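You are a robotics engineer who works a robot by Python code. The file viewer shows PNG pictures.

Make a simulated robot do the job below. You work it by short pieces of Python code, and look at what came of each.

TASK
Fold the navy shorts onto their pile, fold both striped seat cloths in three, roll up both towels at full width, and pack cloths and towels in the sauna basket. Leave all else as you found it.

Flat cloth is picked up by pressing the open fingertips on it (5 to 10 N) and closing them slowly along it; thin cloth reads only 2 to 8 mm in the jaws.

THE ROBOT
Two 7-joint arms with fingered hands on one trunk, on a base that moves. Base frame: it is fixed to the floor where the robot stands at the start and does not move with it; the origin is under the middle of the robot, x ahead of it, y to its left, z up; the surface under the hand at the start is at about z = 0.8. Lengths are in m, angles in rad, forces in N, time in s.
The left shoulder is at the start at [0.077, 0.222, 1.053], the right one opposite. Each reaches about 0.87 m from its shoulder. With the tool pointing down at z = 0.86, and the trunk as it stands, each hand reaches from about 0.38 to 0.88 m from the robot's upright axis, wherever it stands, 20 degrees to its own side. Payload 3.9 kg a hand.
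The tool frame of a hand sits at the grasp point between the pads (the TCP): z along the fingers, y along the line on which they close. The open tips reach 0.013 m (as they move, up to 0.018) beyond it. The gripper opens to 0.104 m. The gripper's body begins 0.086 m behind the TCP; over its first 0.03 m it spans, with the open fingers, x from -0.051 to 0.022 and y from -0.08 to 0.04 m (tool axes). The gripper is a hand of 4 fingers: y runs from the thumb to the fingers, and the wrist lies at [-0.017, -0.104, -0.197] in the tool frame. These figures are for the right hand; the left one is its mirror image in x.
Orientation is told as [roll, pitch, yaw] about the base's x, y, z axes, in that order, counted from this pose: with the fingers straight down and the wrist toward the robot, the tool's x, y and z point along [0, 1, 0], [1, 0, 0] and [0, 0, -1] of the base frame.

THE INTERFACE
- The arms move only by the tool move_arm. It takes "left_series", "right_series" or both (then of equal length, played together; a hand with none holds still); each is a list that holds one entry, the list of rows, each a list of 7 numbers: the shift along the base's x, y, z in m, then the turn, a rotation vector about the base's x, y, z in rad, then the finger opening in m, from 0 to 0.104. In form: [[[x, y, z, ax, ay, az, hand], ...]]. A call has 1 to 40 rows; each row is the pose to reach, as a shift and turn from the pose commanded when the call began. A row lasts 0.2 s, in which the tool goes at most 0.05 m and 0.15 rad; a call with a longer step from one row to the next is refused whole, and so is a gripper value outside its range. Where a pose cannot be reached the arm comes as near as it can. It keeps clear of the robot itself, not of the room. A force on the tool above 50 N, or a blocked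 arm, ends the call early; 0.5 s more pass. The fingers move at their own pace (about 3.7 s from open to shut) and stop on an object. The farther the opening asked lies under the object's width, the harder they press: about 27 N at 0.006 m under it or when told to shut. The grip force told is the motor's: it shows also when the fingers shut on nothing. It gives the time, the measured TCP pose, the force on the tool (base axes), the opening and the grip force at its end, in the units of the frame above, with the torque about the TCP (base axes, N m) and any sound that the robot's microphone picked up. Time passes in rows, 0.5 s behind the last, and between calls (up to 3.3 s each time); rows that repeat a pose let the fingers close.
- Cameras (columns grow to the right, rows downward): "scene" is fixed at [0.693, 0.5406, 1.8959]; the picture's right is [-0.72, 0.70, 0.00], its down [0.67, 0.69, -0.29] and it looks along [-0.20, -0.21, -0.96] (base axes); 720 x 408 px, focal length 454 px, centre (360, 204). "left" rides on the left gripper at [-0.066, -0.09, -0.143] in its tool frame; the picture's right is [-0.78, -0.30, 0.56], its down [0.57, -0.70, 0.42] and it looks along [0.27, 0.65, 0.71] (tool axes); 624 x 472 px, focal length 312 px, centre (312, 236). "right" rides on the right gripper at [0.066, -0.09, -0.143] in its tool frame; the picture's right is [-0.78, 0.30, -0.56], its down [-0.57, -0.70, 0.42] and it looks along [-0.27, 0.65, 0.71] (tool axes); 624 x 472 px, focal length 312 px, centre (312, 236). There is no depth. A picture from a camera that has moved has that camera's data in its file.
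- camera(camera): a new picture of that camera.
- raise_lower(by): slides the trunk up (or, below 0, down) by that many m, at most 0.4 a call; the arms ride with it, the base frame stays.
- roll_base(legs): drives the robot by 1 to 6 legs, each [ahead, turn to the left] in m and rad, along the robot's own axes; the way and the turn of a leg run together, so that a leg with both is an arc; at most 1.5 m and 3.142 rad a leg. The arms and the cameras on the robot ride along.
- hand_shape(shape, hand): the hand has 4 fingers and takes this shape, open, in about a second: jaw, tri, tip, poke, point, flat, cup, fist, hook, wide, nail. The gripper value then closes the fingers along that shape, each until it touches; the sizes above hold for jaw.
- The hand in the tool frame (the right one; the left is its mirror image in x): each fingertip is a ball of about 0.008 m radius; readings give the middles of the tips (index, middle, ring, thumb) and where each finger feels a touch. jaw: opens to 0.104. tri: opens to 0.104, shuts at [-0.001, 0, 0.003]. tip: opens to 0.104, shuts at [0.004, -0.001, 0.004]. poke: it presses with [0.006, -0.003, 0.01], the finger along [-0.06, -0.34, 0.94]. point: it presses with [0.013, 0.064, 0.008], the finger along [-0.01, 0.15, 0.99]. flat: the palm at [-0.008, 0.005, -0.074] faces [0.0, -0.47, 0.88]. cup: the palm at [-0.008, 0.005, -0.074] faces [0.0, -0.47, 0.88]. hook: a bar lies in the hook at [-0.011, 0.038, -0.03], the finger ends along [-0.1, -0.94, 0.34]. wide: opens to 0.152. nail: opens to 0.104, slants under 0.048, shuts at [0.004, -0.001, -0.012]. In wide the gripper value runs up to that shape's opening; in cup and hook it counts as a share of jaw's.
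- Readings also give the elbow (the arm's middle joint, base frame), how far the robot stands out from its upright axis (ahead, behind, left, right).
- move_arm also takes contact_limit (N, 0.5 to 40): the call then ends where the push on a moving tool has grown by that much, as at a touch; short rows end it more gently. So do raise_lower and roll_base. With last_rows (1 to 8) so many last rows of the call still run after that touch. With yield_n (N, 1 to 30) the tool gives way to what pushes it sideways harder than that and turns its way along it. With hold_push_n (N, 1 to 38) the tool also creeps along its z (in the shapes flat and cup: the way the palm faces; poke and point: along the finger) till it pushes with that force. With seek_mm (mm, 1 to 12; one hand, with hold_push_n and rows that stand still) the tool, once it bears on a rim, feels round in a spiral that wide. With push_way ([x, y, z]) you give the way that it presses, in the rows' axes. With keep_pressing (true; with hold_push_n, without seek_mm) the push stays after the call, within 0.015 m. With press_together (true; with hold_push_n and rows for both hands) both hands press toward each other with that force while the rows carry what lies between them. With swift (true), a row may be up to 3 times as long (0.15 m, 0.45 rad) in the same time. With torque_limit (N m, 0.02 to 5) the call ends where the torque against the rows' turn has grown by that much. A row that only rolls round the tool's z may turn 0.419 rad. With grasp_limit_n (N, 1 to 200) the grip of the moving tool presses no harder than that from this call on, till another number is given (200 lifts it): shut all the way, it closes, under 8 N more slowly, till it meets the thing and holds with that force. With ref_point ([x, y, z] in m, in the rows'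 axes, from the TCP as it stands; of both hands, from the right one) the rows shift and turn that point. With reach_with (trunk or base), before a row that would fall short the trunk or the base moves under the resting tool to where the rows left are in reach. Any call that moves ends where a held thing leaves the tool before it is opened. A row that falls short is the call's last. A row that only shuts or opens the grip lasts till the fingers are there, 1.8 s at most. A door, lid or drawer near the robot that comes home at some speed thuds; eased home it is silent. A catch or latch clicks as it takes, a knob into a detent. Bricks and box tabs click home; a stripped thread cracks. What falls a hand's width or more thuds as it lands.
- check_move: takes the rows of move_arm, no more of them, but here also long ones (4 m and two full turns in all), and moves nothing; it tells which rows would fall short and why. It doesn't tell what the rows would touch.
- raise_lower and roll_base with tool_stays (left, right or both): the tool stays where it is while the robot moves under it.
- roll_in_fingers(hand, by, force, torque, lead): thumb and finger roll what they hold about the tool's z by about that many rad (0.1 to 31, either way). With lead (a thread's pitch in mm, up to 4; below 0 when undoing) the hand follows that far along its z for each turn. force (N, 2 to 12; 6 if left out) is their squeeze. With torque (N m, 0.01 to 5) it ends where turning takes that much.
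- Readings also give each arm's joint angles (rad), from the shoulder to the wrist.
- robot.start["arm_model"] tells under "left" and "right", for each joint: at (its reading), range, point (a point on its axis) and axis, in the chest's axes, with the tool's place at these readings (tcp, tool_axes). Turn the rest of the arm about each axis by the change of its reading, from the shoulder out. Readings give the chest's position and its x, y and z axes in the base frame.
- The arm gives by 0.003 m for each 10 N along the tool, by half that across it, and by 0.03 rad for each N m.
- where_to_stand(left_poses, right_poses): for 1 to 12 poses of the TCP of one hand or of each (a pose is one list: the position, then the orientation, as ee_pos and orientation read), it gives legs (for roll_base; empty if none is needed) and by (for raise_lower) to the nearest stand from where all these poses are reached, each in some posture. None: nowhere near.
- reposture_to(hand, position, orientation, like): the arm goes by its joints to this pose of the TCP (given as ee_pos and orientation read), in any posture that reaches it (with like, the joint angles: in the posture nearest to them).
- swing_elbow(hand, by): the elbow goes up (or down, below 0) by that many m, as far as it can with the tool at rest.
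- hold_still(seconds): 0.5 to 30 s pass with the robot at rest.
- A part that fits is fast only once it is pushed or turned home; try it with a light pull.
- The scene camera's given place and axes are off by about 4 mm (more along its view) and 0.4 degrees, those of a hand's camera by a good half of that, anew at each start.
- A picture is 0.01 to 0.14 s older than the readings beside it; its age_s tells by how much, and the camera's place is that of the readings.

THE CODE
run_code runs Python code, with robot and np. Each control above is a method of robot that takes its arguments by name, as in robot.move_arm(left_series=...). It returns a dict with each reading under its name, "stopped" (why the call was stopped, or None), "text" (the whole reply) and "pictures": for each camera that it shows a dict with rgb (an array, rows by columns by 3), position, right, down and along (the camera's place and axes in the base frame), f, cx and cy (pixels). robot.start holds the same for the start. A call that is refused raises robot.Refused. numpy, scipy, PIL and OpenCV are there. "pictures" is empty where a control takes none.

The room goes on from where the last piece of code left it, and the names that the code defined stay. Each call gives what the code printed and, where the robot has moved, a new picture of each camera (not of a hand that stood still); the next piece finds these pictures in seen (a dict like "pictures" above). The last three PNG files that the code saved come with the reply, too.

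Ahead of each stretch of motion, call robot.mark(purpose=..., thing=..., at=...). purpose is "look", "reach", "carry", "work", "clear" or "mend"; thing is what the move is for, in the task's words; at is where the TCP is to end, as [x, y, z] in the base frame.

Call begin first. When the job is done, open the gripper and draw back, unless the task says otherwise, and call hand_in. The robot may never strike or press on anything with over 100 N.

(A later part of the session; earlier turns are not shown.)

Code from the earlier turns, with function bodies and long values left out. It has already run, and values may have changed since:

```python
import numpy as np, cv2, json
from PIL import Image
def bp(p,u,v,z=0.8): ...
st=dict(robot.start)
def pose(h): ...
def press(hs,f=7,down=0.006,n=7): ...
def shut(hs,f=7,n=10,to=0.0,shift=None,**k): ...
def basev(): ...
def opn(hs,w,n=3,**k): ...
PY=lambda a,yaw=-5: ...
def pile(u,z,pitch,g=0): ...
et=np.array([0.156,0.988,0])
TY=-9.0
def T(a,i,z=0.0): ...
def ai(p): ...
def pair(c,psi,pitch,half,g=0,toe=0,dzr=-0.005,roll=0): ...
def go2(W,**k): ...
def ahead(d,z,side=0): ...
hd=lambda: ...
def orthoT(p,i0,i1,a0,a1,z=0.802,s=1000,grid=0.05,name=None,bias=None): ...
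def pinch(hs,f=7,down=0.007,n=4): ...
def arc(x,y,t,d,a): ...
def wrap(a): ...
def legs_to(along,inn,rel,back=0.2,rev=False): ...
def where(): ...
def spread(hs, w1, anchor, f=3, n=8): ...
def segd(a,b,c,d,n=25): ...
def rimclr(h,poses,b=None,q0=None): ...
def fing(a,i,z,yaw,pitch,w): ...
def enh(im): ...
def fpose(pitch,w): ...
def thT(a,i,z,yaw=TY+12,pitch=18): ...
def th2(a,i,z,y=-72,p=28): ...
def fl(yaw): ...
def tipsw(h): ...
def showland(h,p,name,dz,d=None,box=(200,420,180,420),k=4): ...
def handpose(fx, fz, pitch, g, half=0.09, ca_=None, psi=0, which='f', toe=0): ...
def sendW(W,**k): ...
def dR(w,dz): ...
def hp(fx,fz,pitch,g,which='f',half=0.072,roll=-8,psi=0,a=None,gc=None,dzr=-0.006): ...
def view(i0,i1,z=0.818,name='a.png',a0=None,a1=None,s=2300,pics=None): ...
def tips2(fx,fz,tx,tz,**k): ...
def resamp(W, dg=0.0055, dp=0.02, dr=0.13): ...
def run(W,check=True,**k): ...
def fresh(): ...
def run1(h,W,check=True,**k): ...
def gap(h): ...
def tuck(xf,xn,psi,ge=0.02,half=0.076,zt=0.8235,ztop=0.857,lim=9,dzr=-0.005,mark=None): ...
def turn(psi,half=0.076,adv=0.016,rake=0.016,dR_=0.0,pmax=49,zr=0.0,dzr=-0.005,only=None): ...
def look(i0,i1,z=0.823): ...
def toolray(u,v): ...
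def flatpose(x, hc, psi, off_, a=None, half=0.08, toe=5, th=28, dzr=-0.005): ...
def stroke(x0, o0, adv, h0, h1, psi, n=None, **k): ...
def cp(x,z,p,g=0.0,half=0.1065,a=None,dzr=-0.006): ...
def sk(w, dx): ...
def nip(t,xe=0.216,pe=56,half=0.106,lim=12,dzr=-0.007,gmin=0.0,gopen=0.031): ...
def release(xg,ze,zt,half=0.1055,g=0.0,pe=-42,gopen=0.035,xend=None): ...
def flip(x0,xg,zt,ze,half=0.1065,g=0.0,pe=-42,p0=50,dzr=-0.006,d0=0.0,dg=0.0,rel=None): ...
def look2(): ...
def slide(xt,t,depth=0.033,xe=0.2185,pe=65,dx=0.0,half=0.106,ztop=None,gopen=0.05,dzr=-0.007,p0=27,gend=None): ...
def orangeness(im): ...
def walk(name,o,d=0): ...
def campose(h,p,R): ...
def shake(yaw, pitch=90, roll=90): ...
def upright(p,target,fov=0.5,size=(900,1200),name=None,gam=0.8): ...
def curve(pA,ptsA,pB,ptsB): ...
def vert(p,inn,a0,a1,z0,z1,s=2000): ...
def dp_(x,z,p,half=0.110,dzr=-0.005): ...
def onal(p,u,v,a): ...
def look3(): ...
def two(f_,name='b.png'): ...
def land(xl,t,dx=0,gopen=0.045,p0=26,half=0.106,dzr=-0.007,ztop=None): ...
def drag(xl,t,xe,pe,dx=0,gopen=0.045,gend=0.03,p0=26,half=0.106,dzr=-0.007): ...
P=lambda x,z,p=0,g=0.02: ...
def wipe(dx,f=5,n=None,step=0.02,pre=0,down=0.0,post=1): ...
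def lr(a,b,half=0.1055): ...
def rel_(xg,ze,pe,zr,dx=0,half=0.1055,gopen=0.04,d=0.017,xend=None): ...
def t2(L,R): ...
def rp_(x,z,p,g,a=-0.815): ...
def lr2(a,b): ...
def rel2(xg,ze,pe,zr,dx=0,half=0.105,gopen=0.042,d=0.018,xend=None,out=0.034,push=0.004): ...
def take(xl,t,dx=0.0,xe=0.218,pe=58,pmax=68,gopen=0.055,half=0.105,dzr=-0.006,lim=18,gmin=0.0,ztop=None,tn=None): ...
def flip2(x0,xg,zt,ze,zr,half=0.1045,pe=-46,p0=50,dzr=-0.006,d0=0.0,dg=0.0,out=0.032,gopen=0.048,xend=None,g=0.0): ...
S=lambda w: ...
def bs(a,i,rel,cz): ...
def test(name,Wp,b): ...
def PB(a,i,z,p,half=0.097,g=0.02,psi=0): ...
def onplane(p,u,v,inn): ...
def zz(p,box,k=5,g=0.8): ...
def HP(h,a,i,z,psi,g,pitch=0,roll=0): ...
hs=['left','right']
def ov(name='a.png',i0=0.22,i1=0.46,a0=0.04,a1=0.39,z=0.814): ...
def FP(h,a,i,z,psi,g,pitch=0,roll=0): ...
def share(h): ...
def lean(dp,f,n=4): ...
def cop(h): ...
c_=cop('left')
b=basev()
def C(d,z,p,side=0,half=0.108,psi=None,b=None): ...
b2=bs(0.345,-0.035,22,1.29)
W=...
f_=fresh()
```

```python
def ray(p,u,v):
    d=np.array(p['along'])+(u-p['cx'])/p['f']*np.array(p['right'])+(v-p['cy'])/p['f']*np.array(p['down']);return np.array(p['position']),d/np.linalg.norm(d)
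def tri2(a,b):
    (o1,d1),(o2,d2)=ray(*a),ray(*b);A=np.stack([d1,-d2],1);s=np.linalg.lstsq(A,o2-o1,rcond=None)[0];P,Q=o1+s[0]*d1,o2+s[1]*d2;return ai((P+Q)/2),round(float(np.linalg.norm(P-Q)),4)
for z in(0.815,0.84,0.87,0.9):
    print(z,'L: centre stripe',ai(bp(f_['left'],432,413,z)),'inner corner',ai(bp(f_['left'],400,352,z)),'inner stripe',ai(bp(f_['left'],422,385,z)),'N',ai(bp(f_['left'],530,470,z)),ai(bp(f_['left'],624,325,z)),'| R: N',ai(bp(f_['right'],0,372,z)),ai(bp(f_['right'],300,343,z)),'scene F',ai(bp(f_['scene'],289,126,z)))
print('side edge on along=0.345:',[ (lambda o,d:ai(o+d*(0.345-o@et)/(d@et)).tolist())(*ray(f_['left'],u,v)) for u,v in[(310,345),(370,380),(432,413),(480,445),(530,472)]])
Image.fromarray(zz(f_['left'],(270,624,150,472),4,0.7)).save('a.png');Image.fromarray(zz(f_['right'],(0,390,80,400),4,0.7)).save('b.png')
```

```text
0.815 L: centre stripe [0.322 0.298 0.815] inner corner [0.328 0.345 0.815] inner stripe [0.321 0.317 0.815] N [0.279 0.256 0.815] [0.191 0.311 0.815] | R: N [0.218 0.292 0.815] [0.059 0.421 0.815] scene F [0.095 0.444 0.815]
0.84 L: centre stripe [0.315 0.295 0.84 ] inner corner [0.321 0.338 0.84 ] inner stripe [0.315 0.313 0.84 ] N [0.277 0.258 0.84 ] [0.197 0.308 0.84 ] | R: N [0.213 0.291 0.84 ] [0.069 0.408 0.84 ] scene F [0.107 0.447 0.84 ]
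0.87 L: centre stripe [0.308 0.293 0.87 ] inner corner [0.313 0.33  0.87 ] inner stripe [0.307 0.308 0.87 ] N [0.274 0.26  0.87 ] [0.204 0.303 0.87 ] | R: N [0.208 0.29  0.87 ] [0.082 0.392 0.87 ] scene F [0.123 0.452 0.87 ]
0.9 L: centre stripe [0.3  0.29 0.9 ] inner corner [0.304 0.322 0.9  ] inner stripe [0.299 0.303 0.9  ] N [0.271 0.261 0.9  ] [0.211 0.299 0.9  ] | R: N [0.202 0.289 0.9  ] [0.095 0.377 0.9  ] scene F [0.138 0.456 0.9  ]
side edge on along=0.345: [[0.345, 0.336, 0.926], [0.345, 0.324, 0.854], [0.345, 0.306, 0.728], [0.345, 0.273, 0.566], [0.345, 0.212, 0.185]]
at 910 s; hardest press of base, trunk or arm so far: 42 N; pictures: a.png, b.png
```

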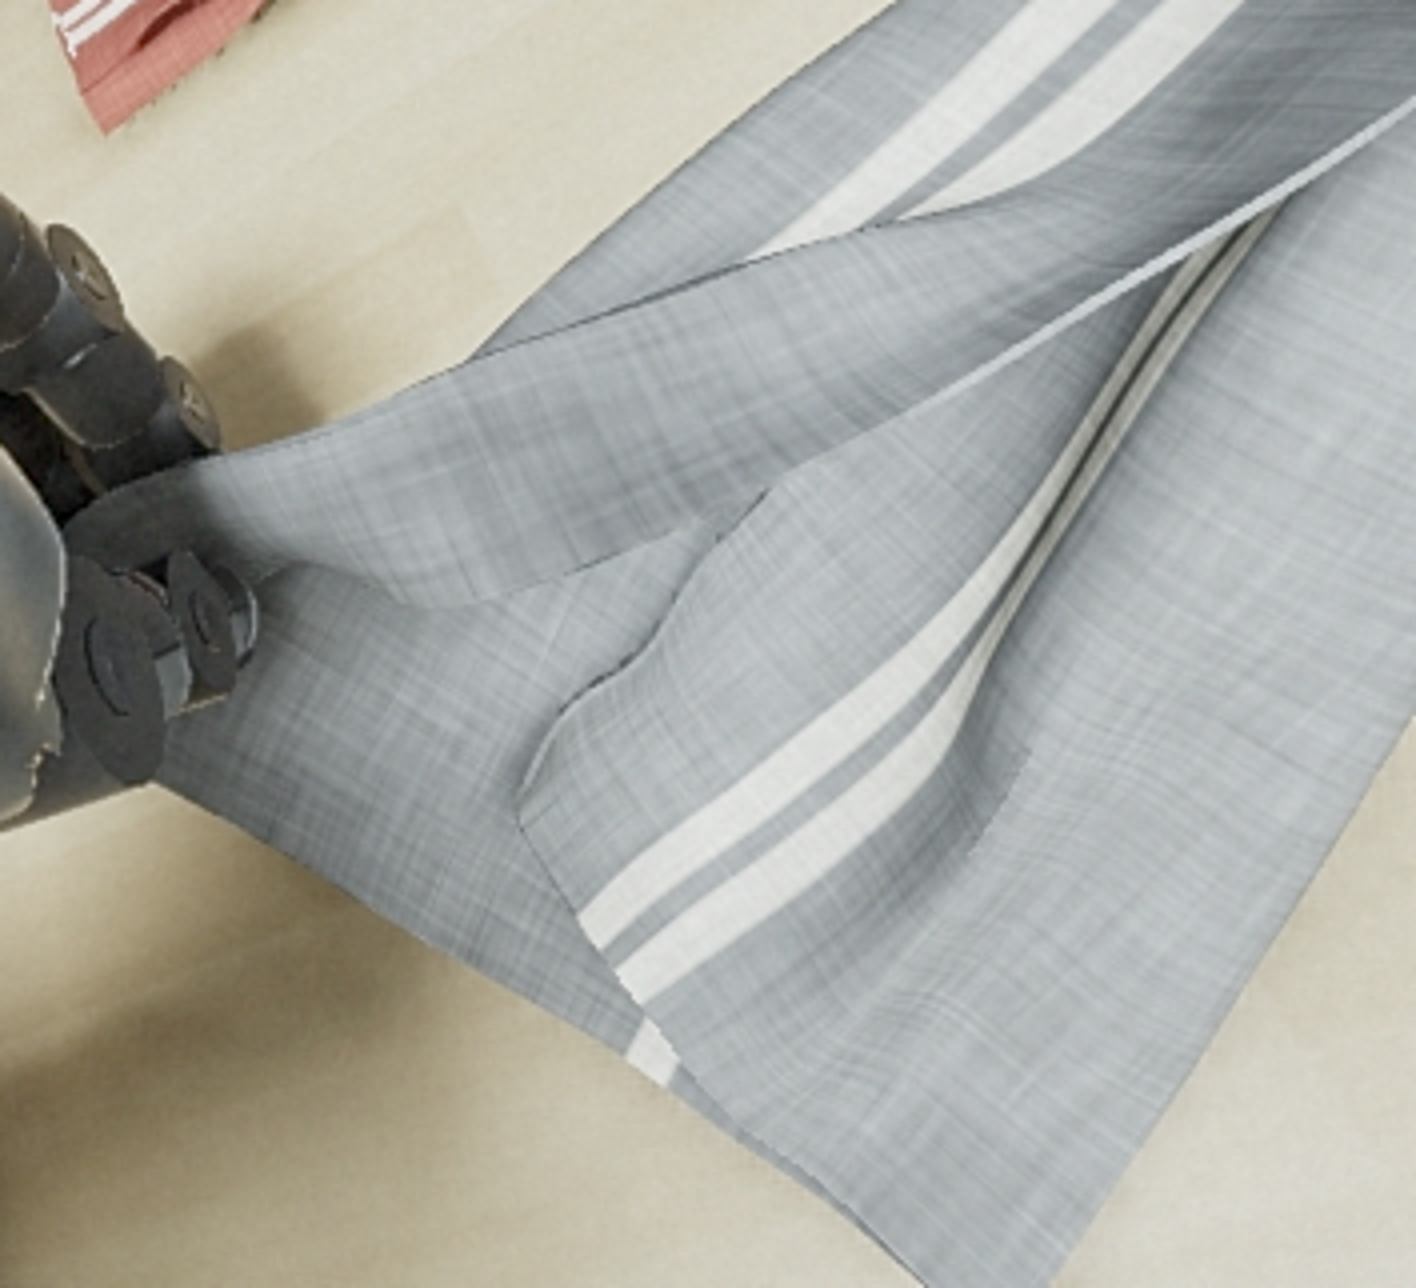

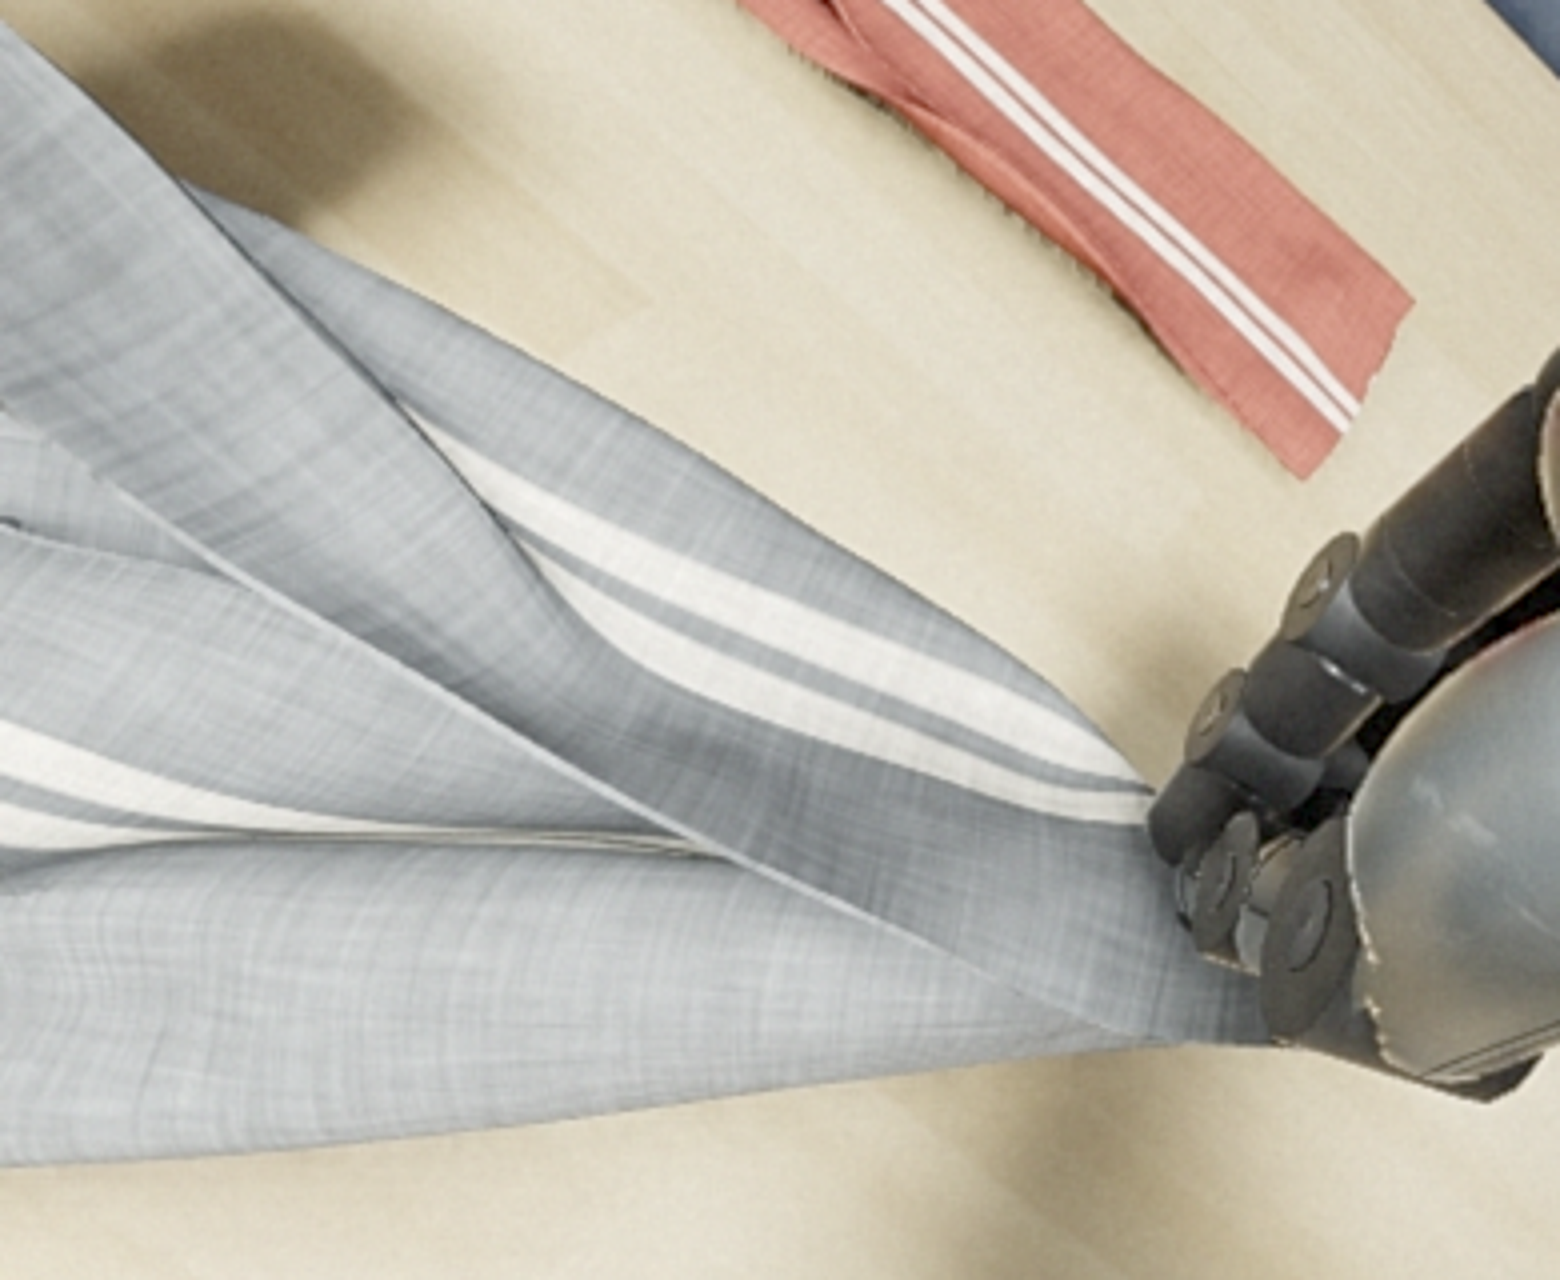

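```python
W=[(HP('left',0.326,0.335,0.905,8,0.0),HP('right',0.114,0.360,0.89,7,0.0)),(HP('left',0.322,0.305,0.875,8,0.0),HP('right',0.112,0.330,0.85,7,0.0)),(HP('left',0.320,0.295,0.865,8,0.0),HP('right',0.111,0.318,0.838,7,0.0))]
robot.mark(purpose='mend',thing='grey seat cloth',at=[float(v) for v in W[-1][1][0]])
r=run(W,dp=0.018,show=False)
opn(['right'],0.02);print([round(gap(h),4) for h in hs])
W=[HP('right',0.110,0.313,0.842,7,0.03),HP('right',0.110,0.312,0.852,7,0.034)]
r=run1('right',[(None,w)[1:] for w in W] if False else [(None,w) for w in W],dp=0.006,dg=0.004)
print([round(gap(h),4) for h in hs])
f_=fresh();two(f_,'b.png');ov(i0=0.22,i1=0.48)
Image.fromarray(zz(f_['scene'],(260,460,40,220),6,1.0)).save('c.png')
```

```text
[-0.0031, 0.0206]
t 915.5 stopped: None base [-0.059, 0.3288, -0.089] chest z 1.1922
  left [0.3414, 0.2698, 0.8651] [ 0.  0. -1.] F [-0.1, -0.2, 0.2] w 0.0065 g 27.1
  right [0.3255, 0.06, 0.8457] [ 0. -0. -2.] F [0.6, 0.4, -0.4] w 0.0325 g 0.1
[-0.0031, 0.033]
at 915 s; hardest press of base, trunk or arm so far: 42 N; pictures: scene, right, left, b.png, a.png, c.png
```

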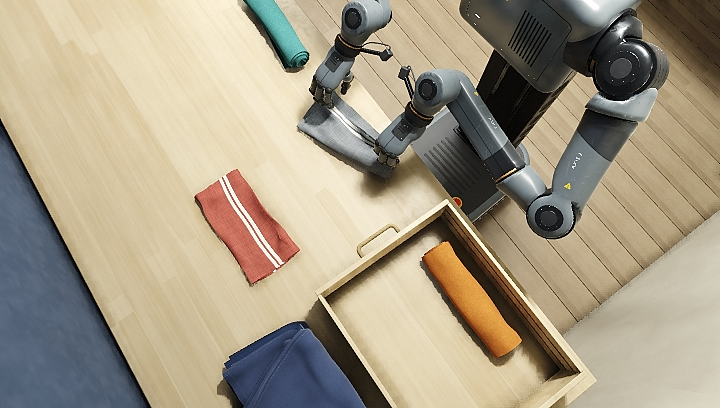

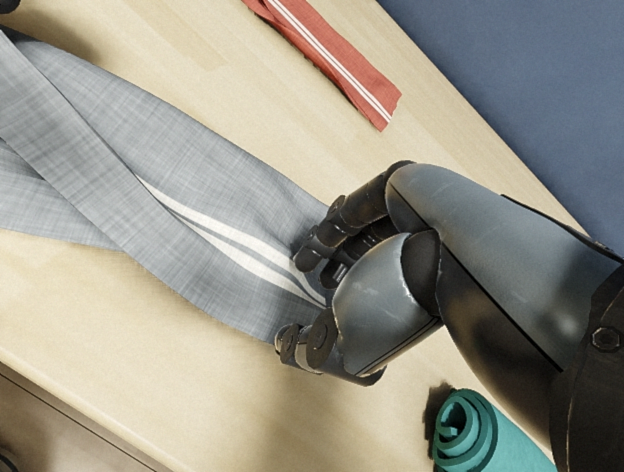

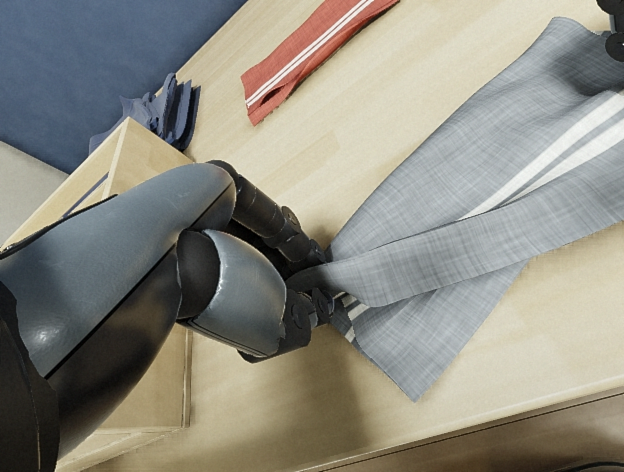

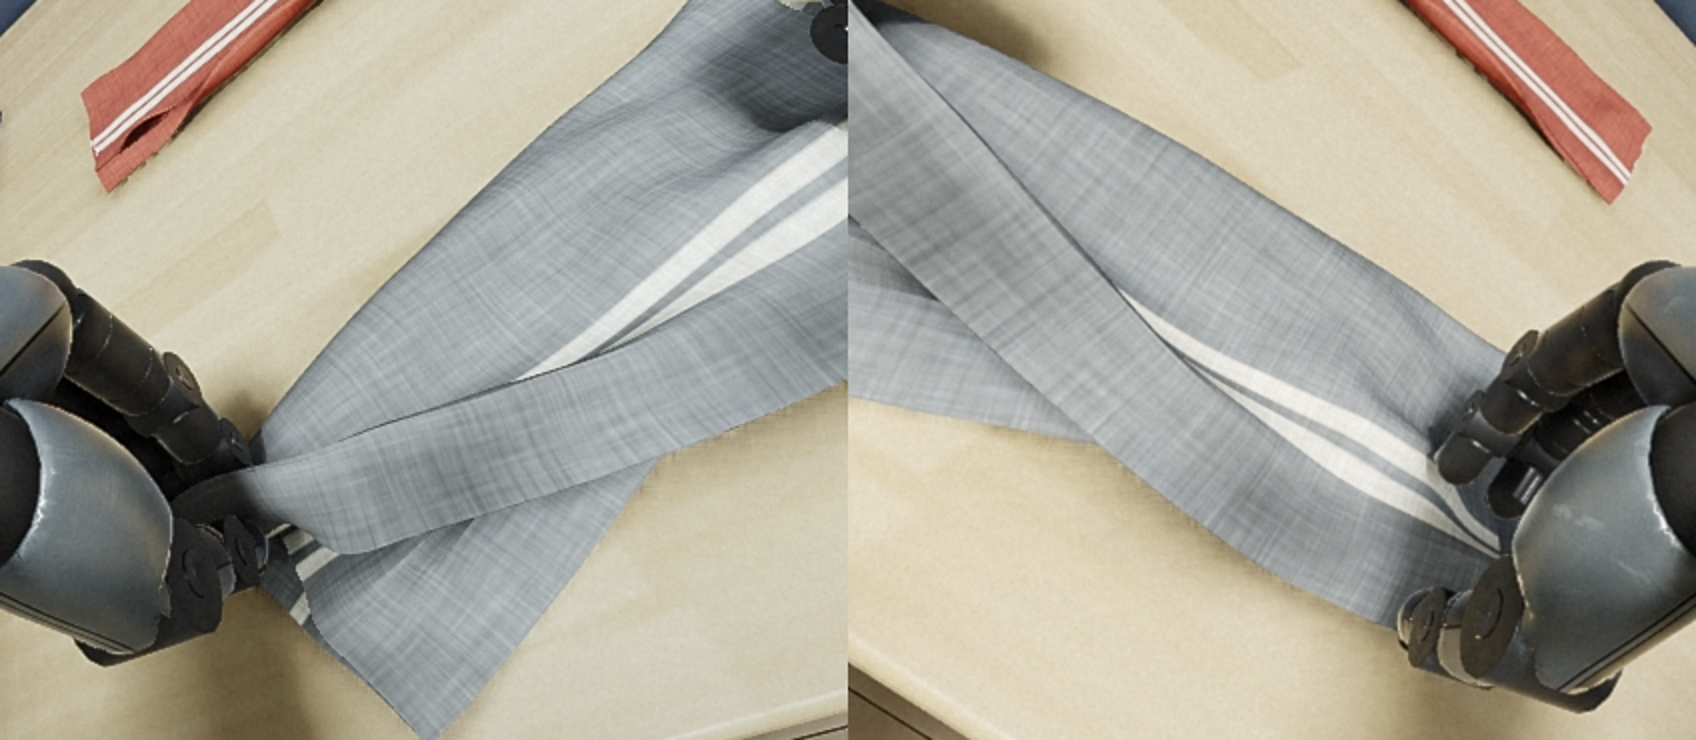

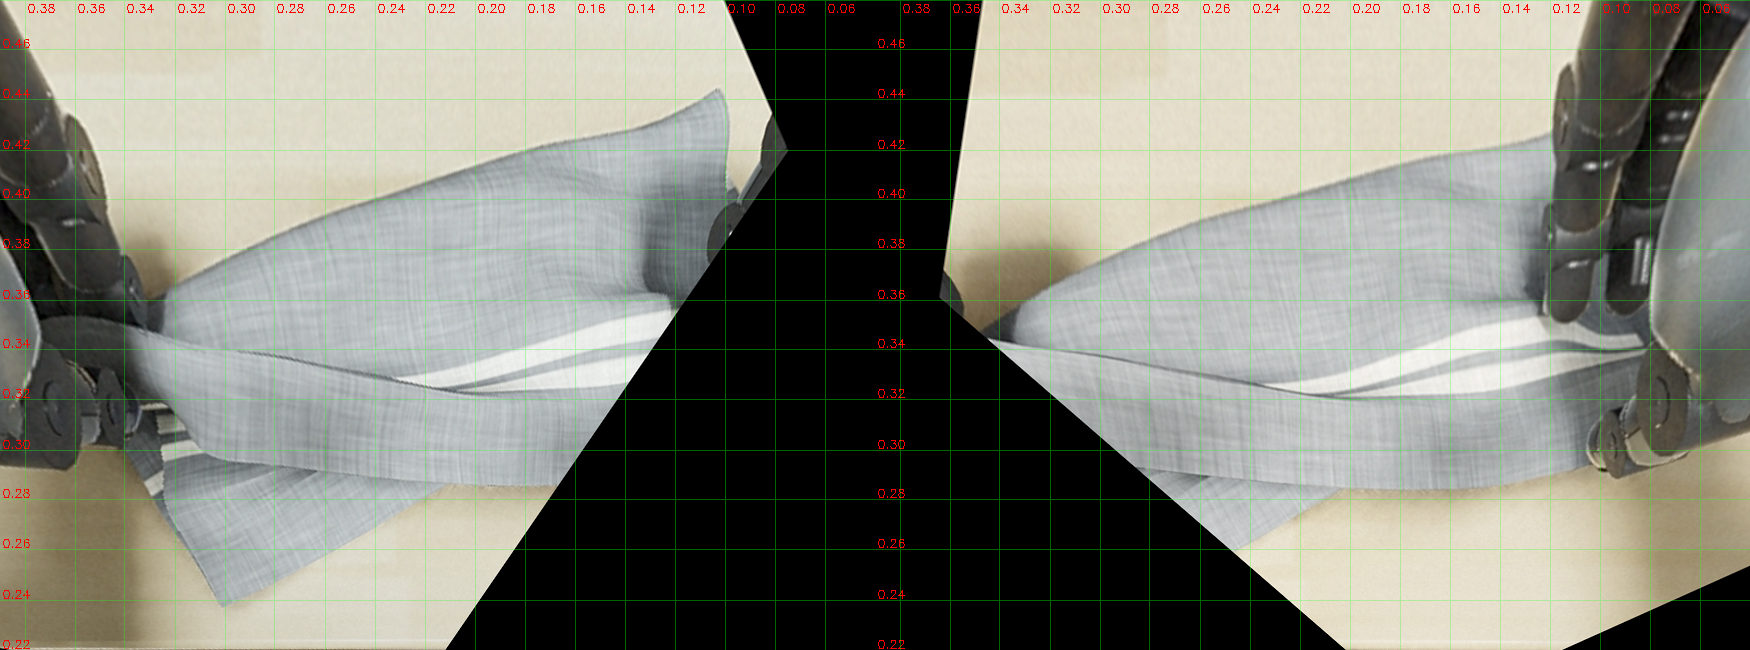

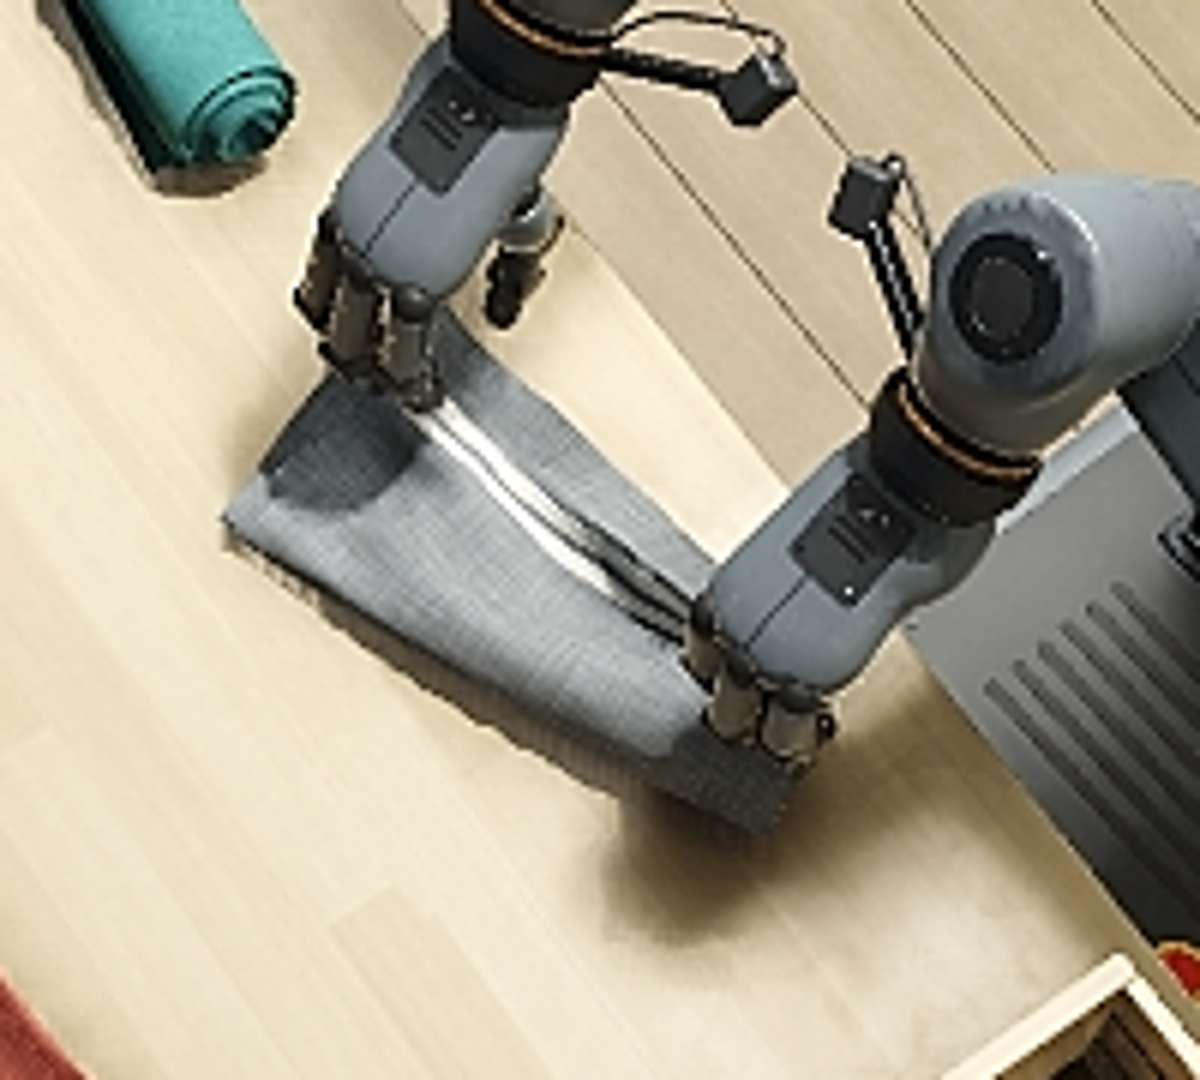

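```python
W=[HP('right',0.104,0.320,0.838,14,0.027,pitch=3),HP('right',0.104,0.320,0.826,14,0.027,pitch=3)]
r=run1('right',[(None,w) for w in W],dp=0.008,dg=0.004,show=False)
press(['right'],f=8,down=0.008,n=5);print(share('right'),np.rad2deg(st['right_orientation']).round(1),[ai(t).tolist() for t in tipsw('right')],st['right_moment'])
f_=fresh();two(f_,'b.png');ov(i0=0.22,i1=0.48)
```

```text
t 917.8 stopped: None base [-0.0591, 0.3288, -0.09] chest z 1.1922
  left [0.3408, 0.271, 0.8648] [ 0.  0. -1.] F [-0.2, -0.4, 0.3] w 0.0065 g 26.4
  right [0.3324, 0.0531, 0.8113] [-0. -3.  5.] F [0.2, -0.4, 6.8] w 0.0277 g 0.1
F 6.8, centre of press -17 mm ahead of TCP (tips at +-22) [-0.1 -3.   5.1] [[0.119, 0.339, 0.809], [0.1, 0.343, 0.809], [0.08, 0.349, 0.812], [0.098, 0.298, 0.807]] [-0.07, 0.13, 0.03]
at 918 s; hardest press of base, trunk or arm so far: 42 N; pictures: scene, right, b.png, a.png
```

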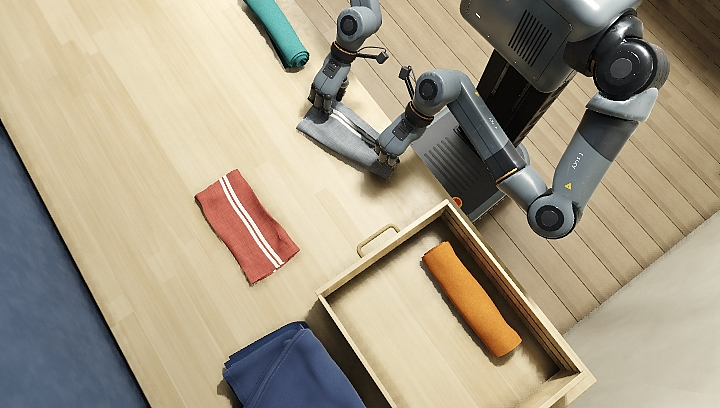

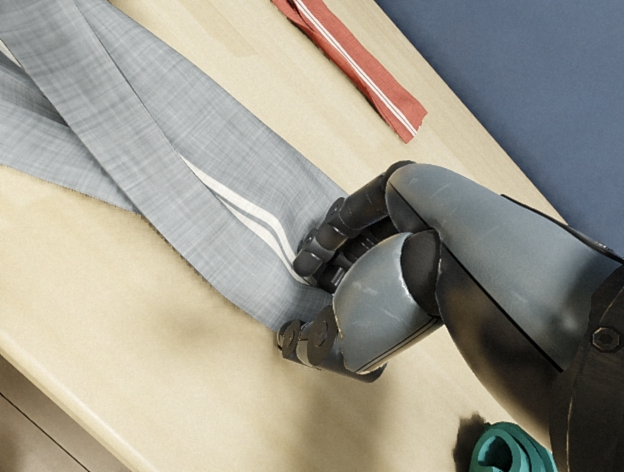

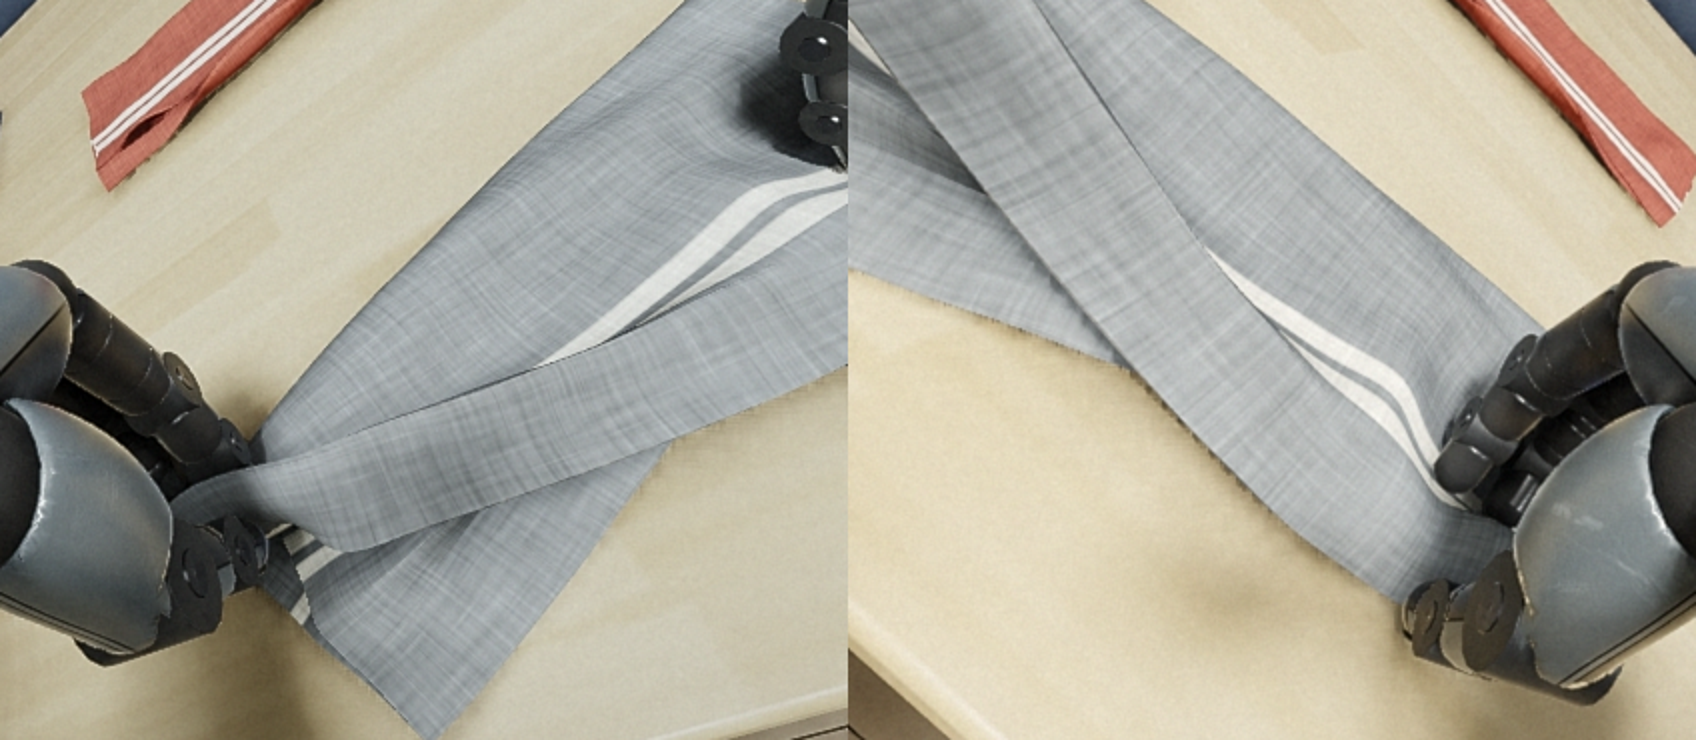

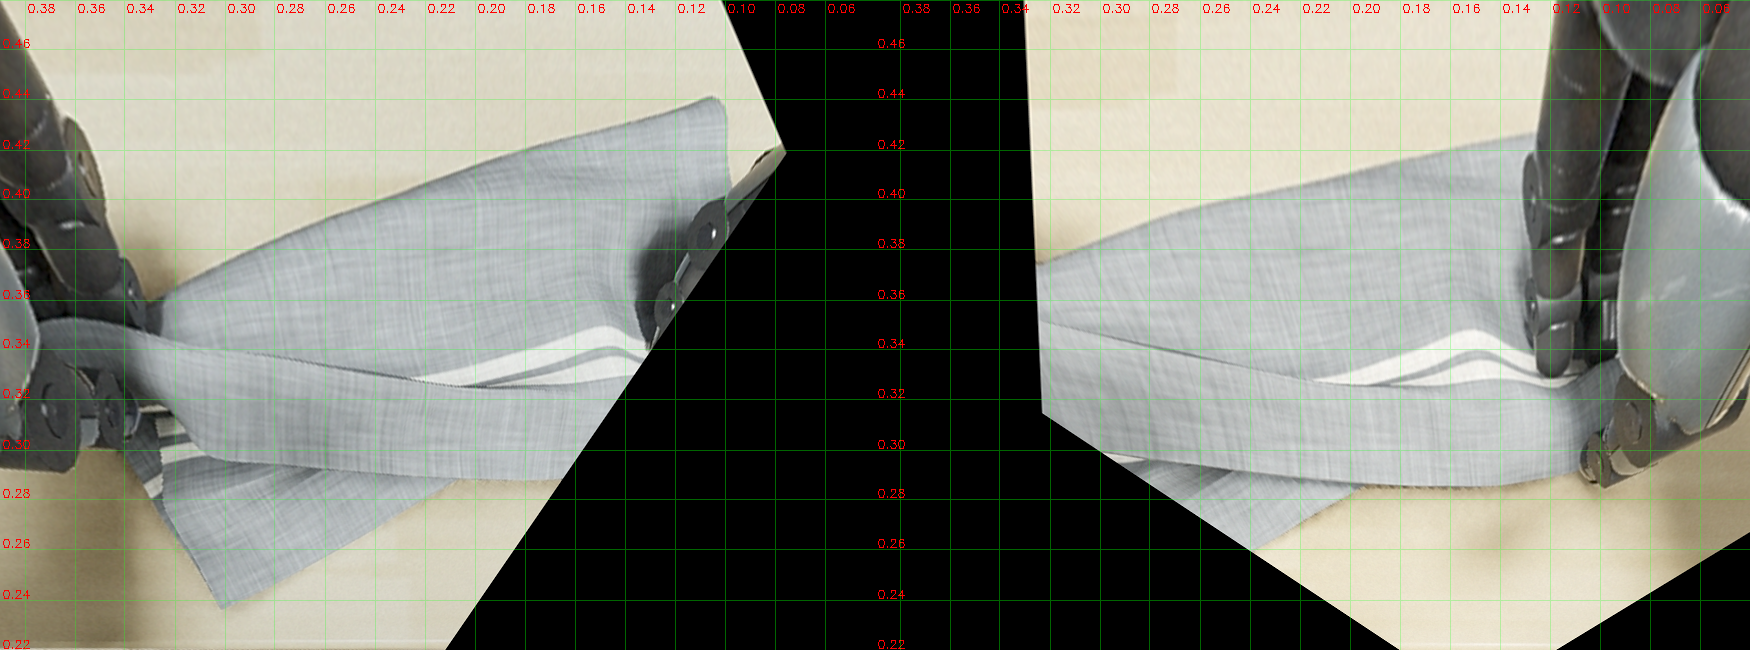

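```python
r=shut(['right'],f=7,n=6,shift={'right':0.008*np.r_[pose('right')[1][:2,1],0]});print(share('right'),[round(gap(h),4) for h in hs])
W=[(HP('left',0.321,0.30,0.868,8,0.0),HP('right',0.106,0.329,0.84,12,0.0,pitch=2)),(HP('left',0.324,0.325,0.895,7,0.0),HP('right',0.107,0.346,0.888,7,0.0)),(HP('left',0.328,0.355,0.935,6,0.0),HP('right',0.108,0.375,0.935,6,0.0))]
robot.mark(purpose='carry',thing='grey seat cloth',at=[float(v) for v in T(0.808,0.51,0.845)])
r=run(W,dp=0.016);print([round(gap(h),4) for h in hs])
f_=fresh();two(f_,'b.png');Image.fromarray(zz(f_['scene'],(260,460,40,220),6,1.0)).save('a.png')
```

```text
t 920.0 stopped: None base [-0.0591, 0.3288, -0.09] chest z 1.1923
  left [0.341, 0.2705, 0.8652] [ 0.  0. -1.] F [-0.3, -0.2, 0.2] w 0.0065 g 26.8
  right [0.3405, 0.0548, 0.812] [ 0. -3.  5.] F [-1.1, 0.3, 7.8] w 0.0069 g 27.3
F 7.8, centre of press -4 mm ahead of TCP (tips at +-8) [-0.0031, -0.0009]
t 922.3 stopped: None base [-0.0591, 0.3288, -0.09] chest z 1.1916
  left [0.4026, 0.2678, 0.9355] [ 0. -0. -3.] F [-0.1, -0.4, 0.1] w 0.0065 g 26.8
  right [0.3877, 0.0466, 0.925] [ 0.  0. -3.] F [0.5, 0.6, -0.3] w 0.005 g 26.5
[-0.0031, -0.0022]
at 923 s; hardest press of base, trunk or arm so far: 42 N; pictures: scene, right, left, b.png, a.png
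```

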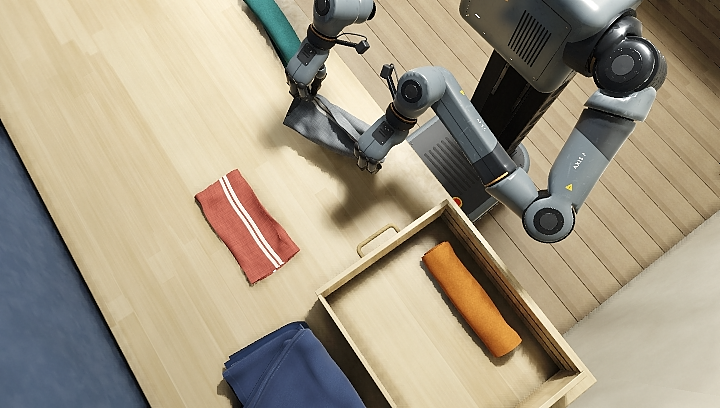

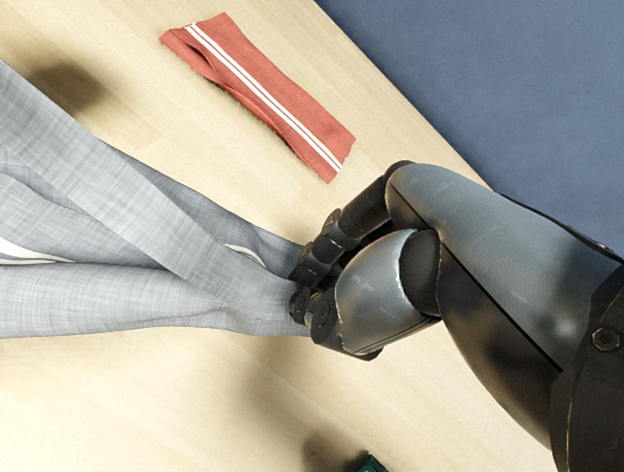

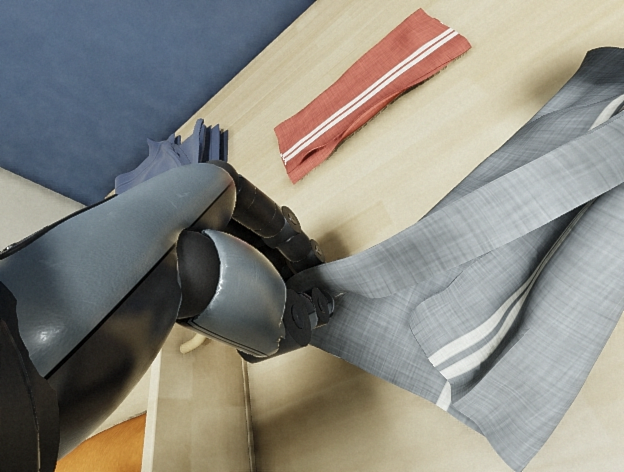

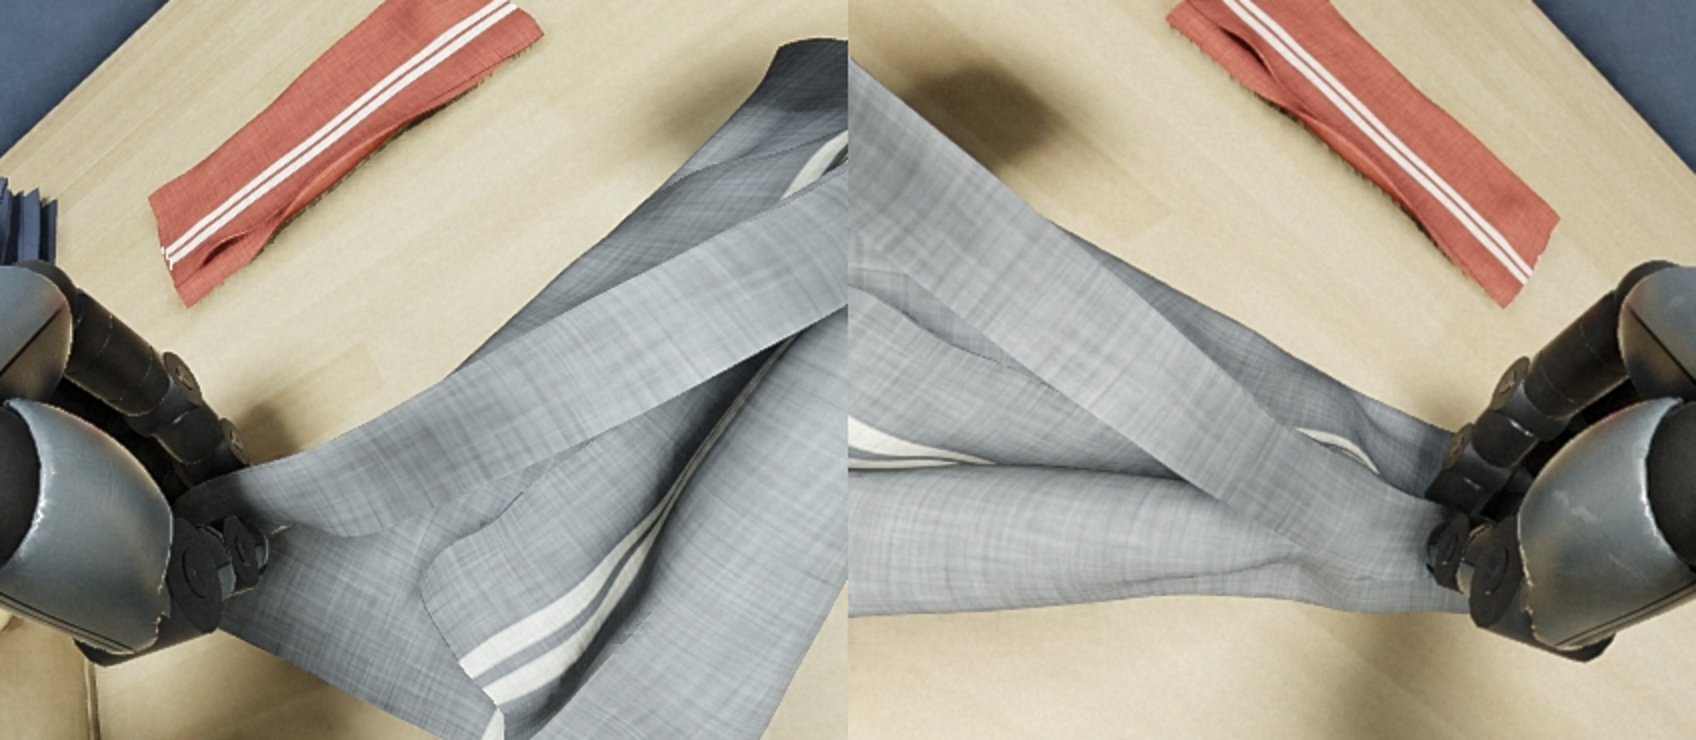

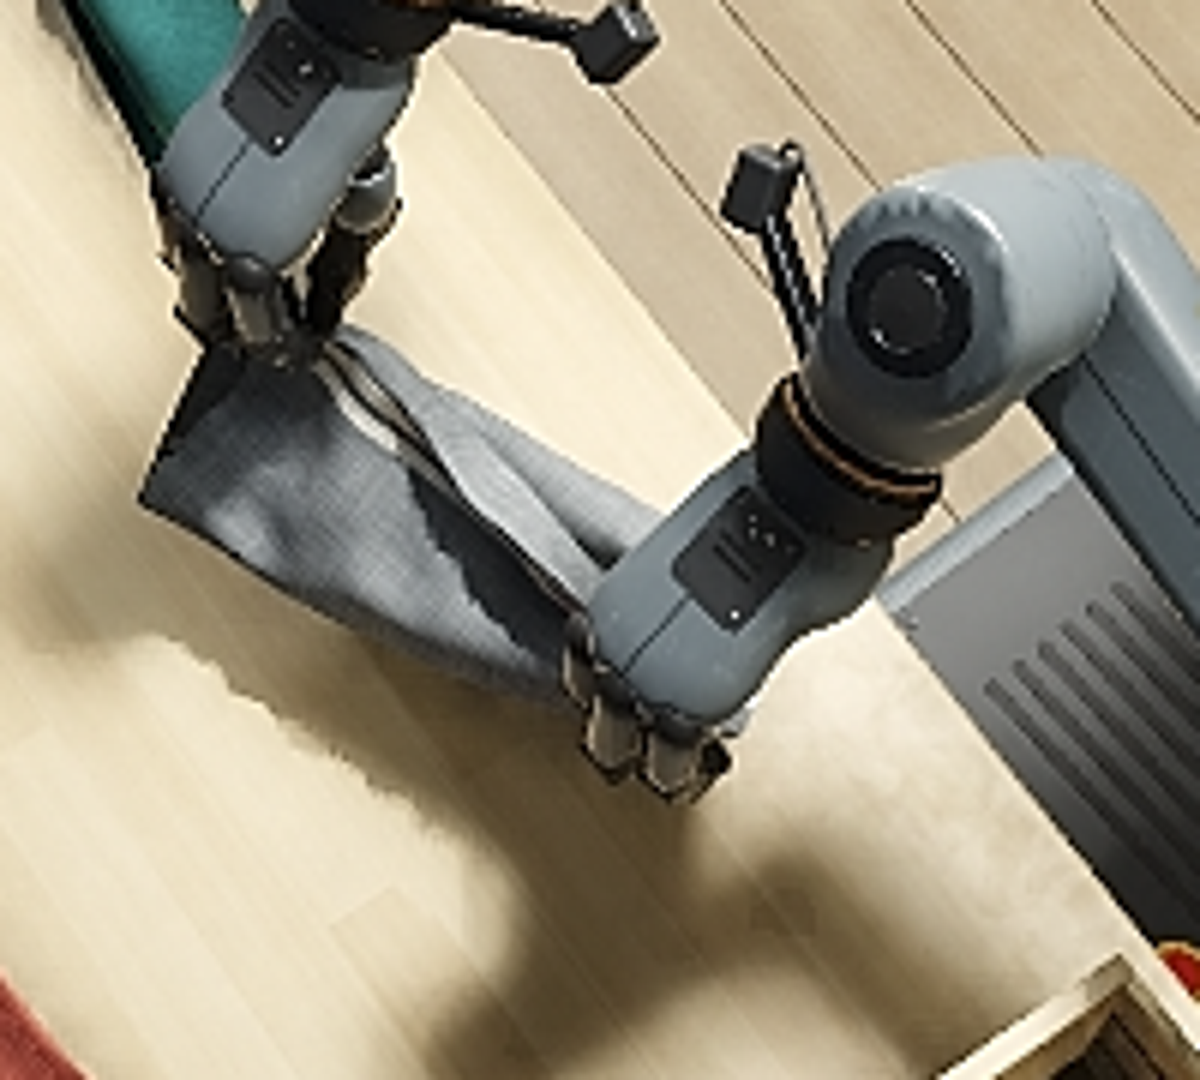

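```python
def enh(p,box,k):
    u0,u1,v0,v1=box;im=p['rgb'][v0:v1,u0:u1].astype(float);lo,hi=np.percentile(im,2),np.percentile(im,99)
    return np.array(Image.fromarray((np.clip((im-lo)/(hi-lo),0,1)**1.3*255).astype(np.uint8)).resize(((u1-u0)*k,(v1-v0)*k),Image.BICUBIC))
Image.fromarray(enh(f_['right'],(100,340,190,360),7)).save('a.png');Image.fromarray(enh(f_['left'],(380,624,30,330),5)).save('b.png')
for z in(0.812,0.85,0.88,0.91):
    print(z,[ai(bp(f_['right'],u,v,z)).tolist() for u,v in[(0,337),(180,327),(240,335),(305,337)]],'L far corner',ai(bp(f_['left'],592,50,z)),'scene',ai(bp(f_['scene'],283.5,123,z)))
print(tri2((f_['left'],592,50),(f_['scene'],283.5,123)))
print(st['right_fingertips'],st['left_fingertips'])
```

```text
0.812 [[0.224, 0.295, 0.812], [0.147, 0.357, 0.812], [0.104, 0.379, 0.812], [0.049, 0.414, 0.812]] L far corner [0.063 0.518 0.812] scene [0.078 0.45  0.812]
0.85 [[0.215, 0.293, 0.85], [0.149, 0.345, 0.85], [0.113, 0.364, 0.85], [0.066, 0.394, 0.85]] L far corner [0.09  0.483 0.85 ] scene [0.097 0.456 0.85 ]
0.88 [[0.208, 0.291, 0.88], [0.151, 0.336, 0.88], [0.12, 0.353, 0.88], [0.08, 0.378, 0.88]] L far corner [0.111 0.456 0.88 ] scene [0.113 0.46  0.88 ]
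0.91 [[0.201, 0.289, 0.91], [0.153, 0.327, 0.91], [0.126, 0.341, 0.91], [0.093, 0.363, 0.91]] L far corner [0.132 0.428 0.91 ] scene [0.129 0.464 0.91 ]
(array([0.11 , 0.459, 0.876]), 0.0023)
[[0.0083, 0.0087, 0.0034], [-0.0121, 0.0128, 0.0048], [-0.0302, 0.0042, 0.0001], [0.0013, -0.0041, -0.0001]] [[-0.0077, 0.0117, 0.0042], [0.0112, 0.0108, 0.0037], [0.0309, 0.0054, -0.0006], [-0.0008, -0.0027, -0.0008]]
at 923 s; hardest press of base, trunk or arm so far: 42 N; pictures: a.png, b.png
```

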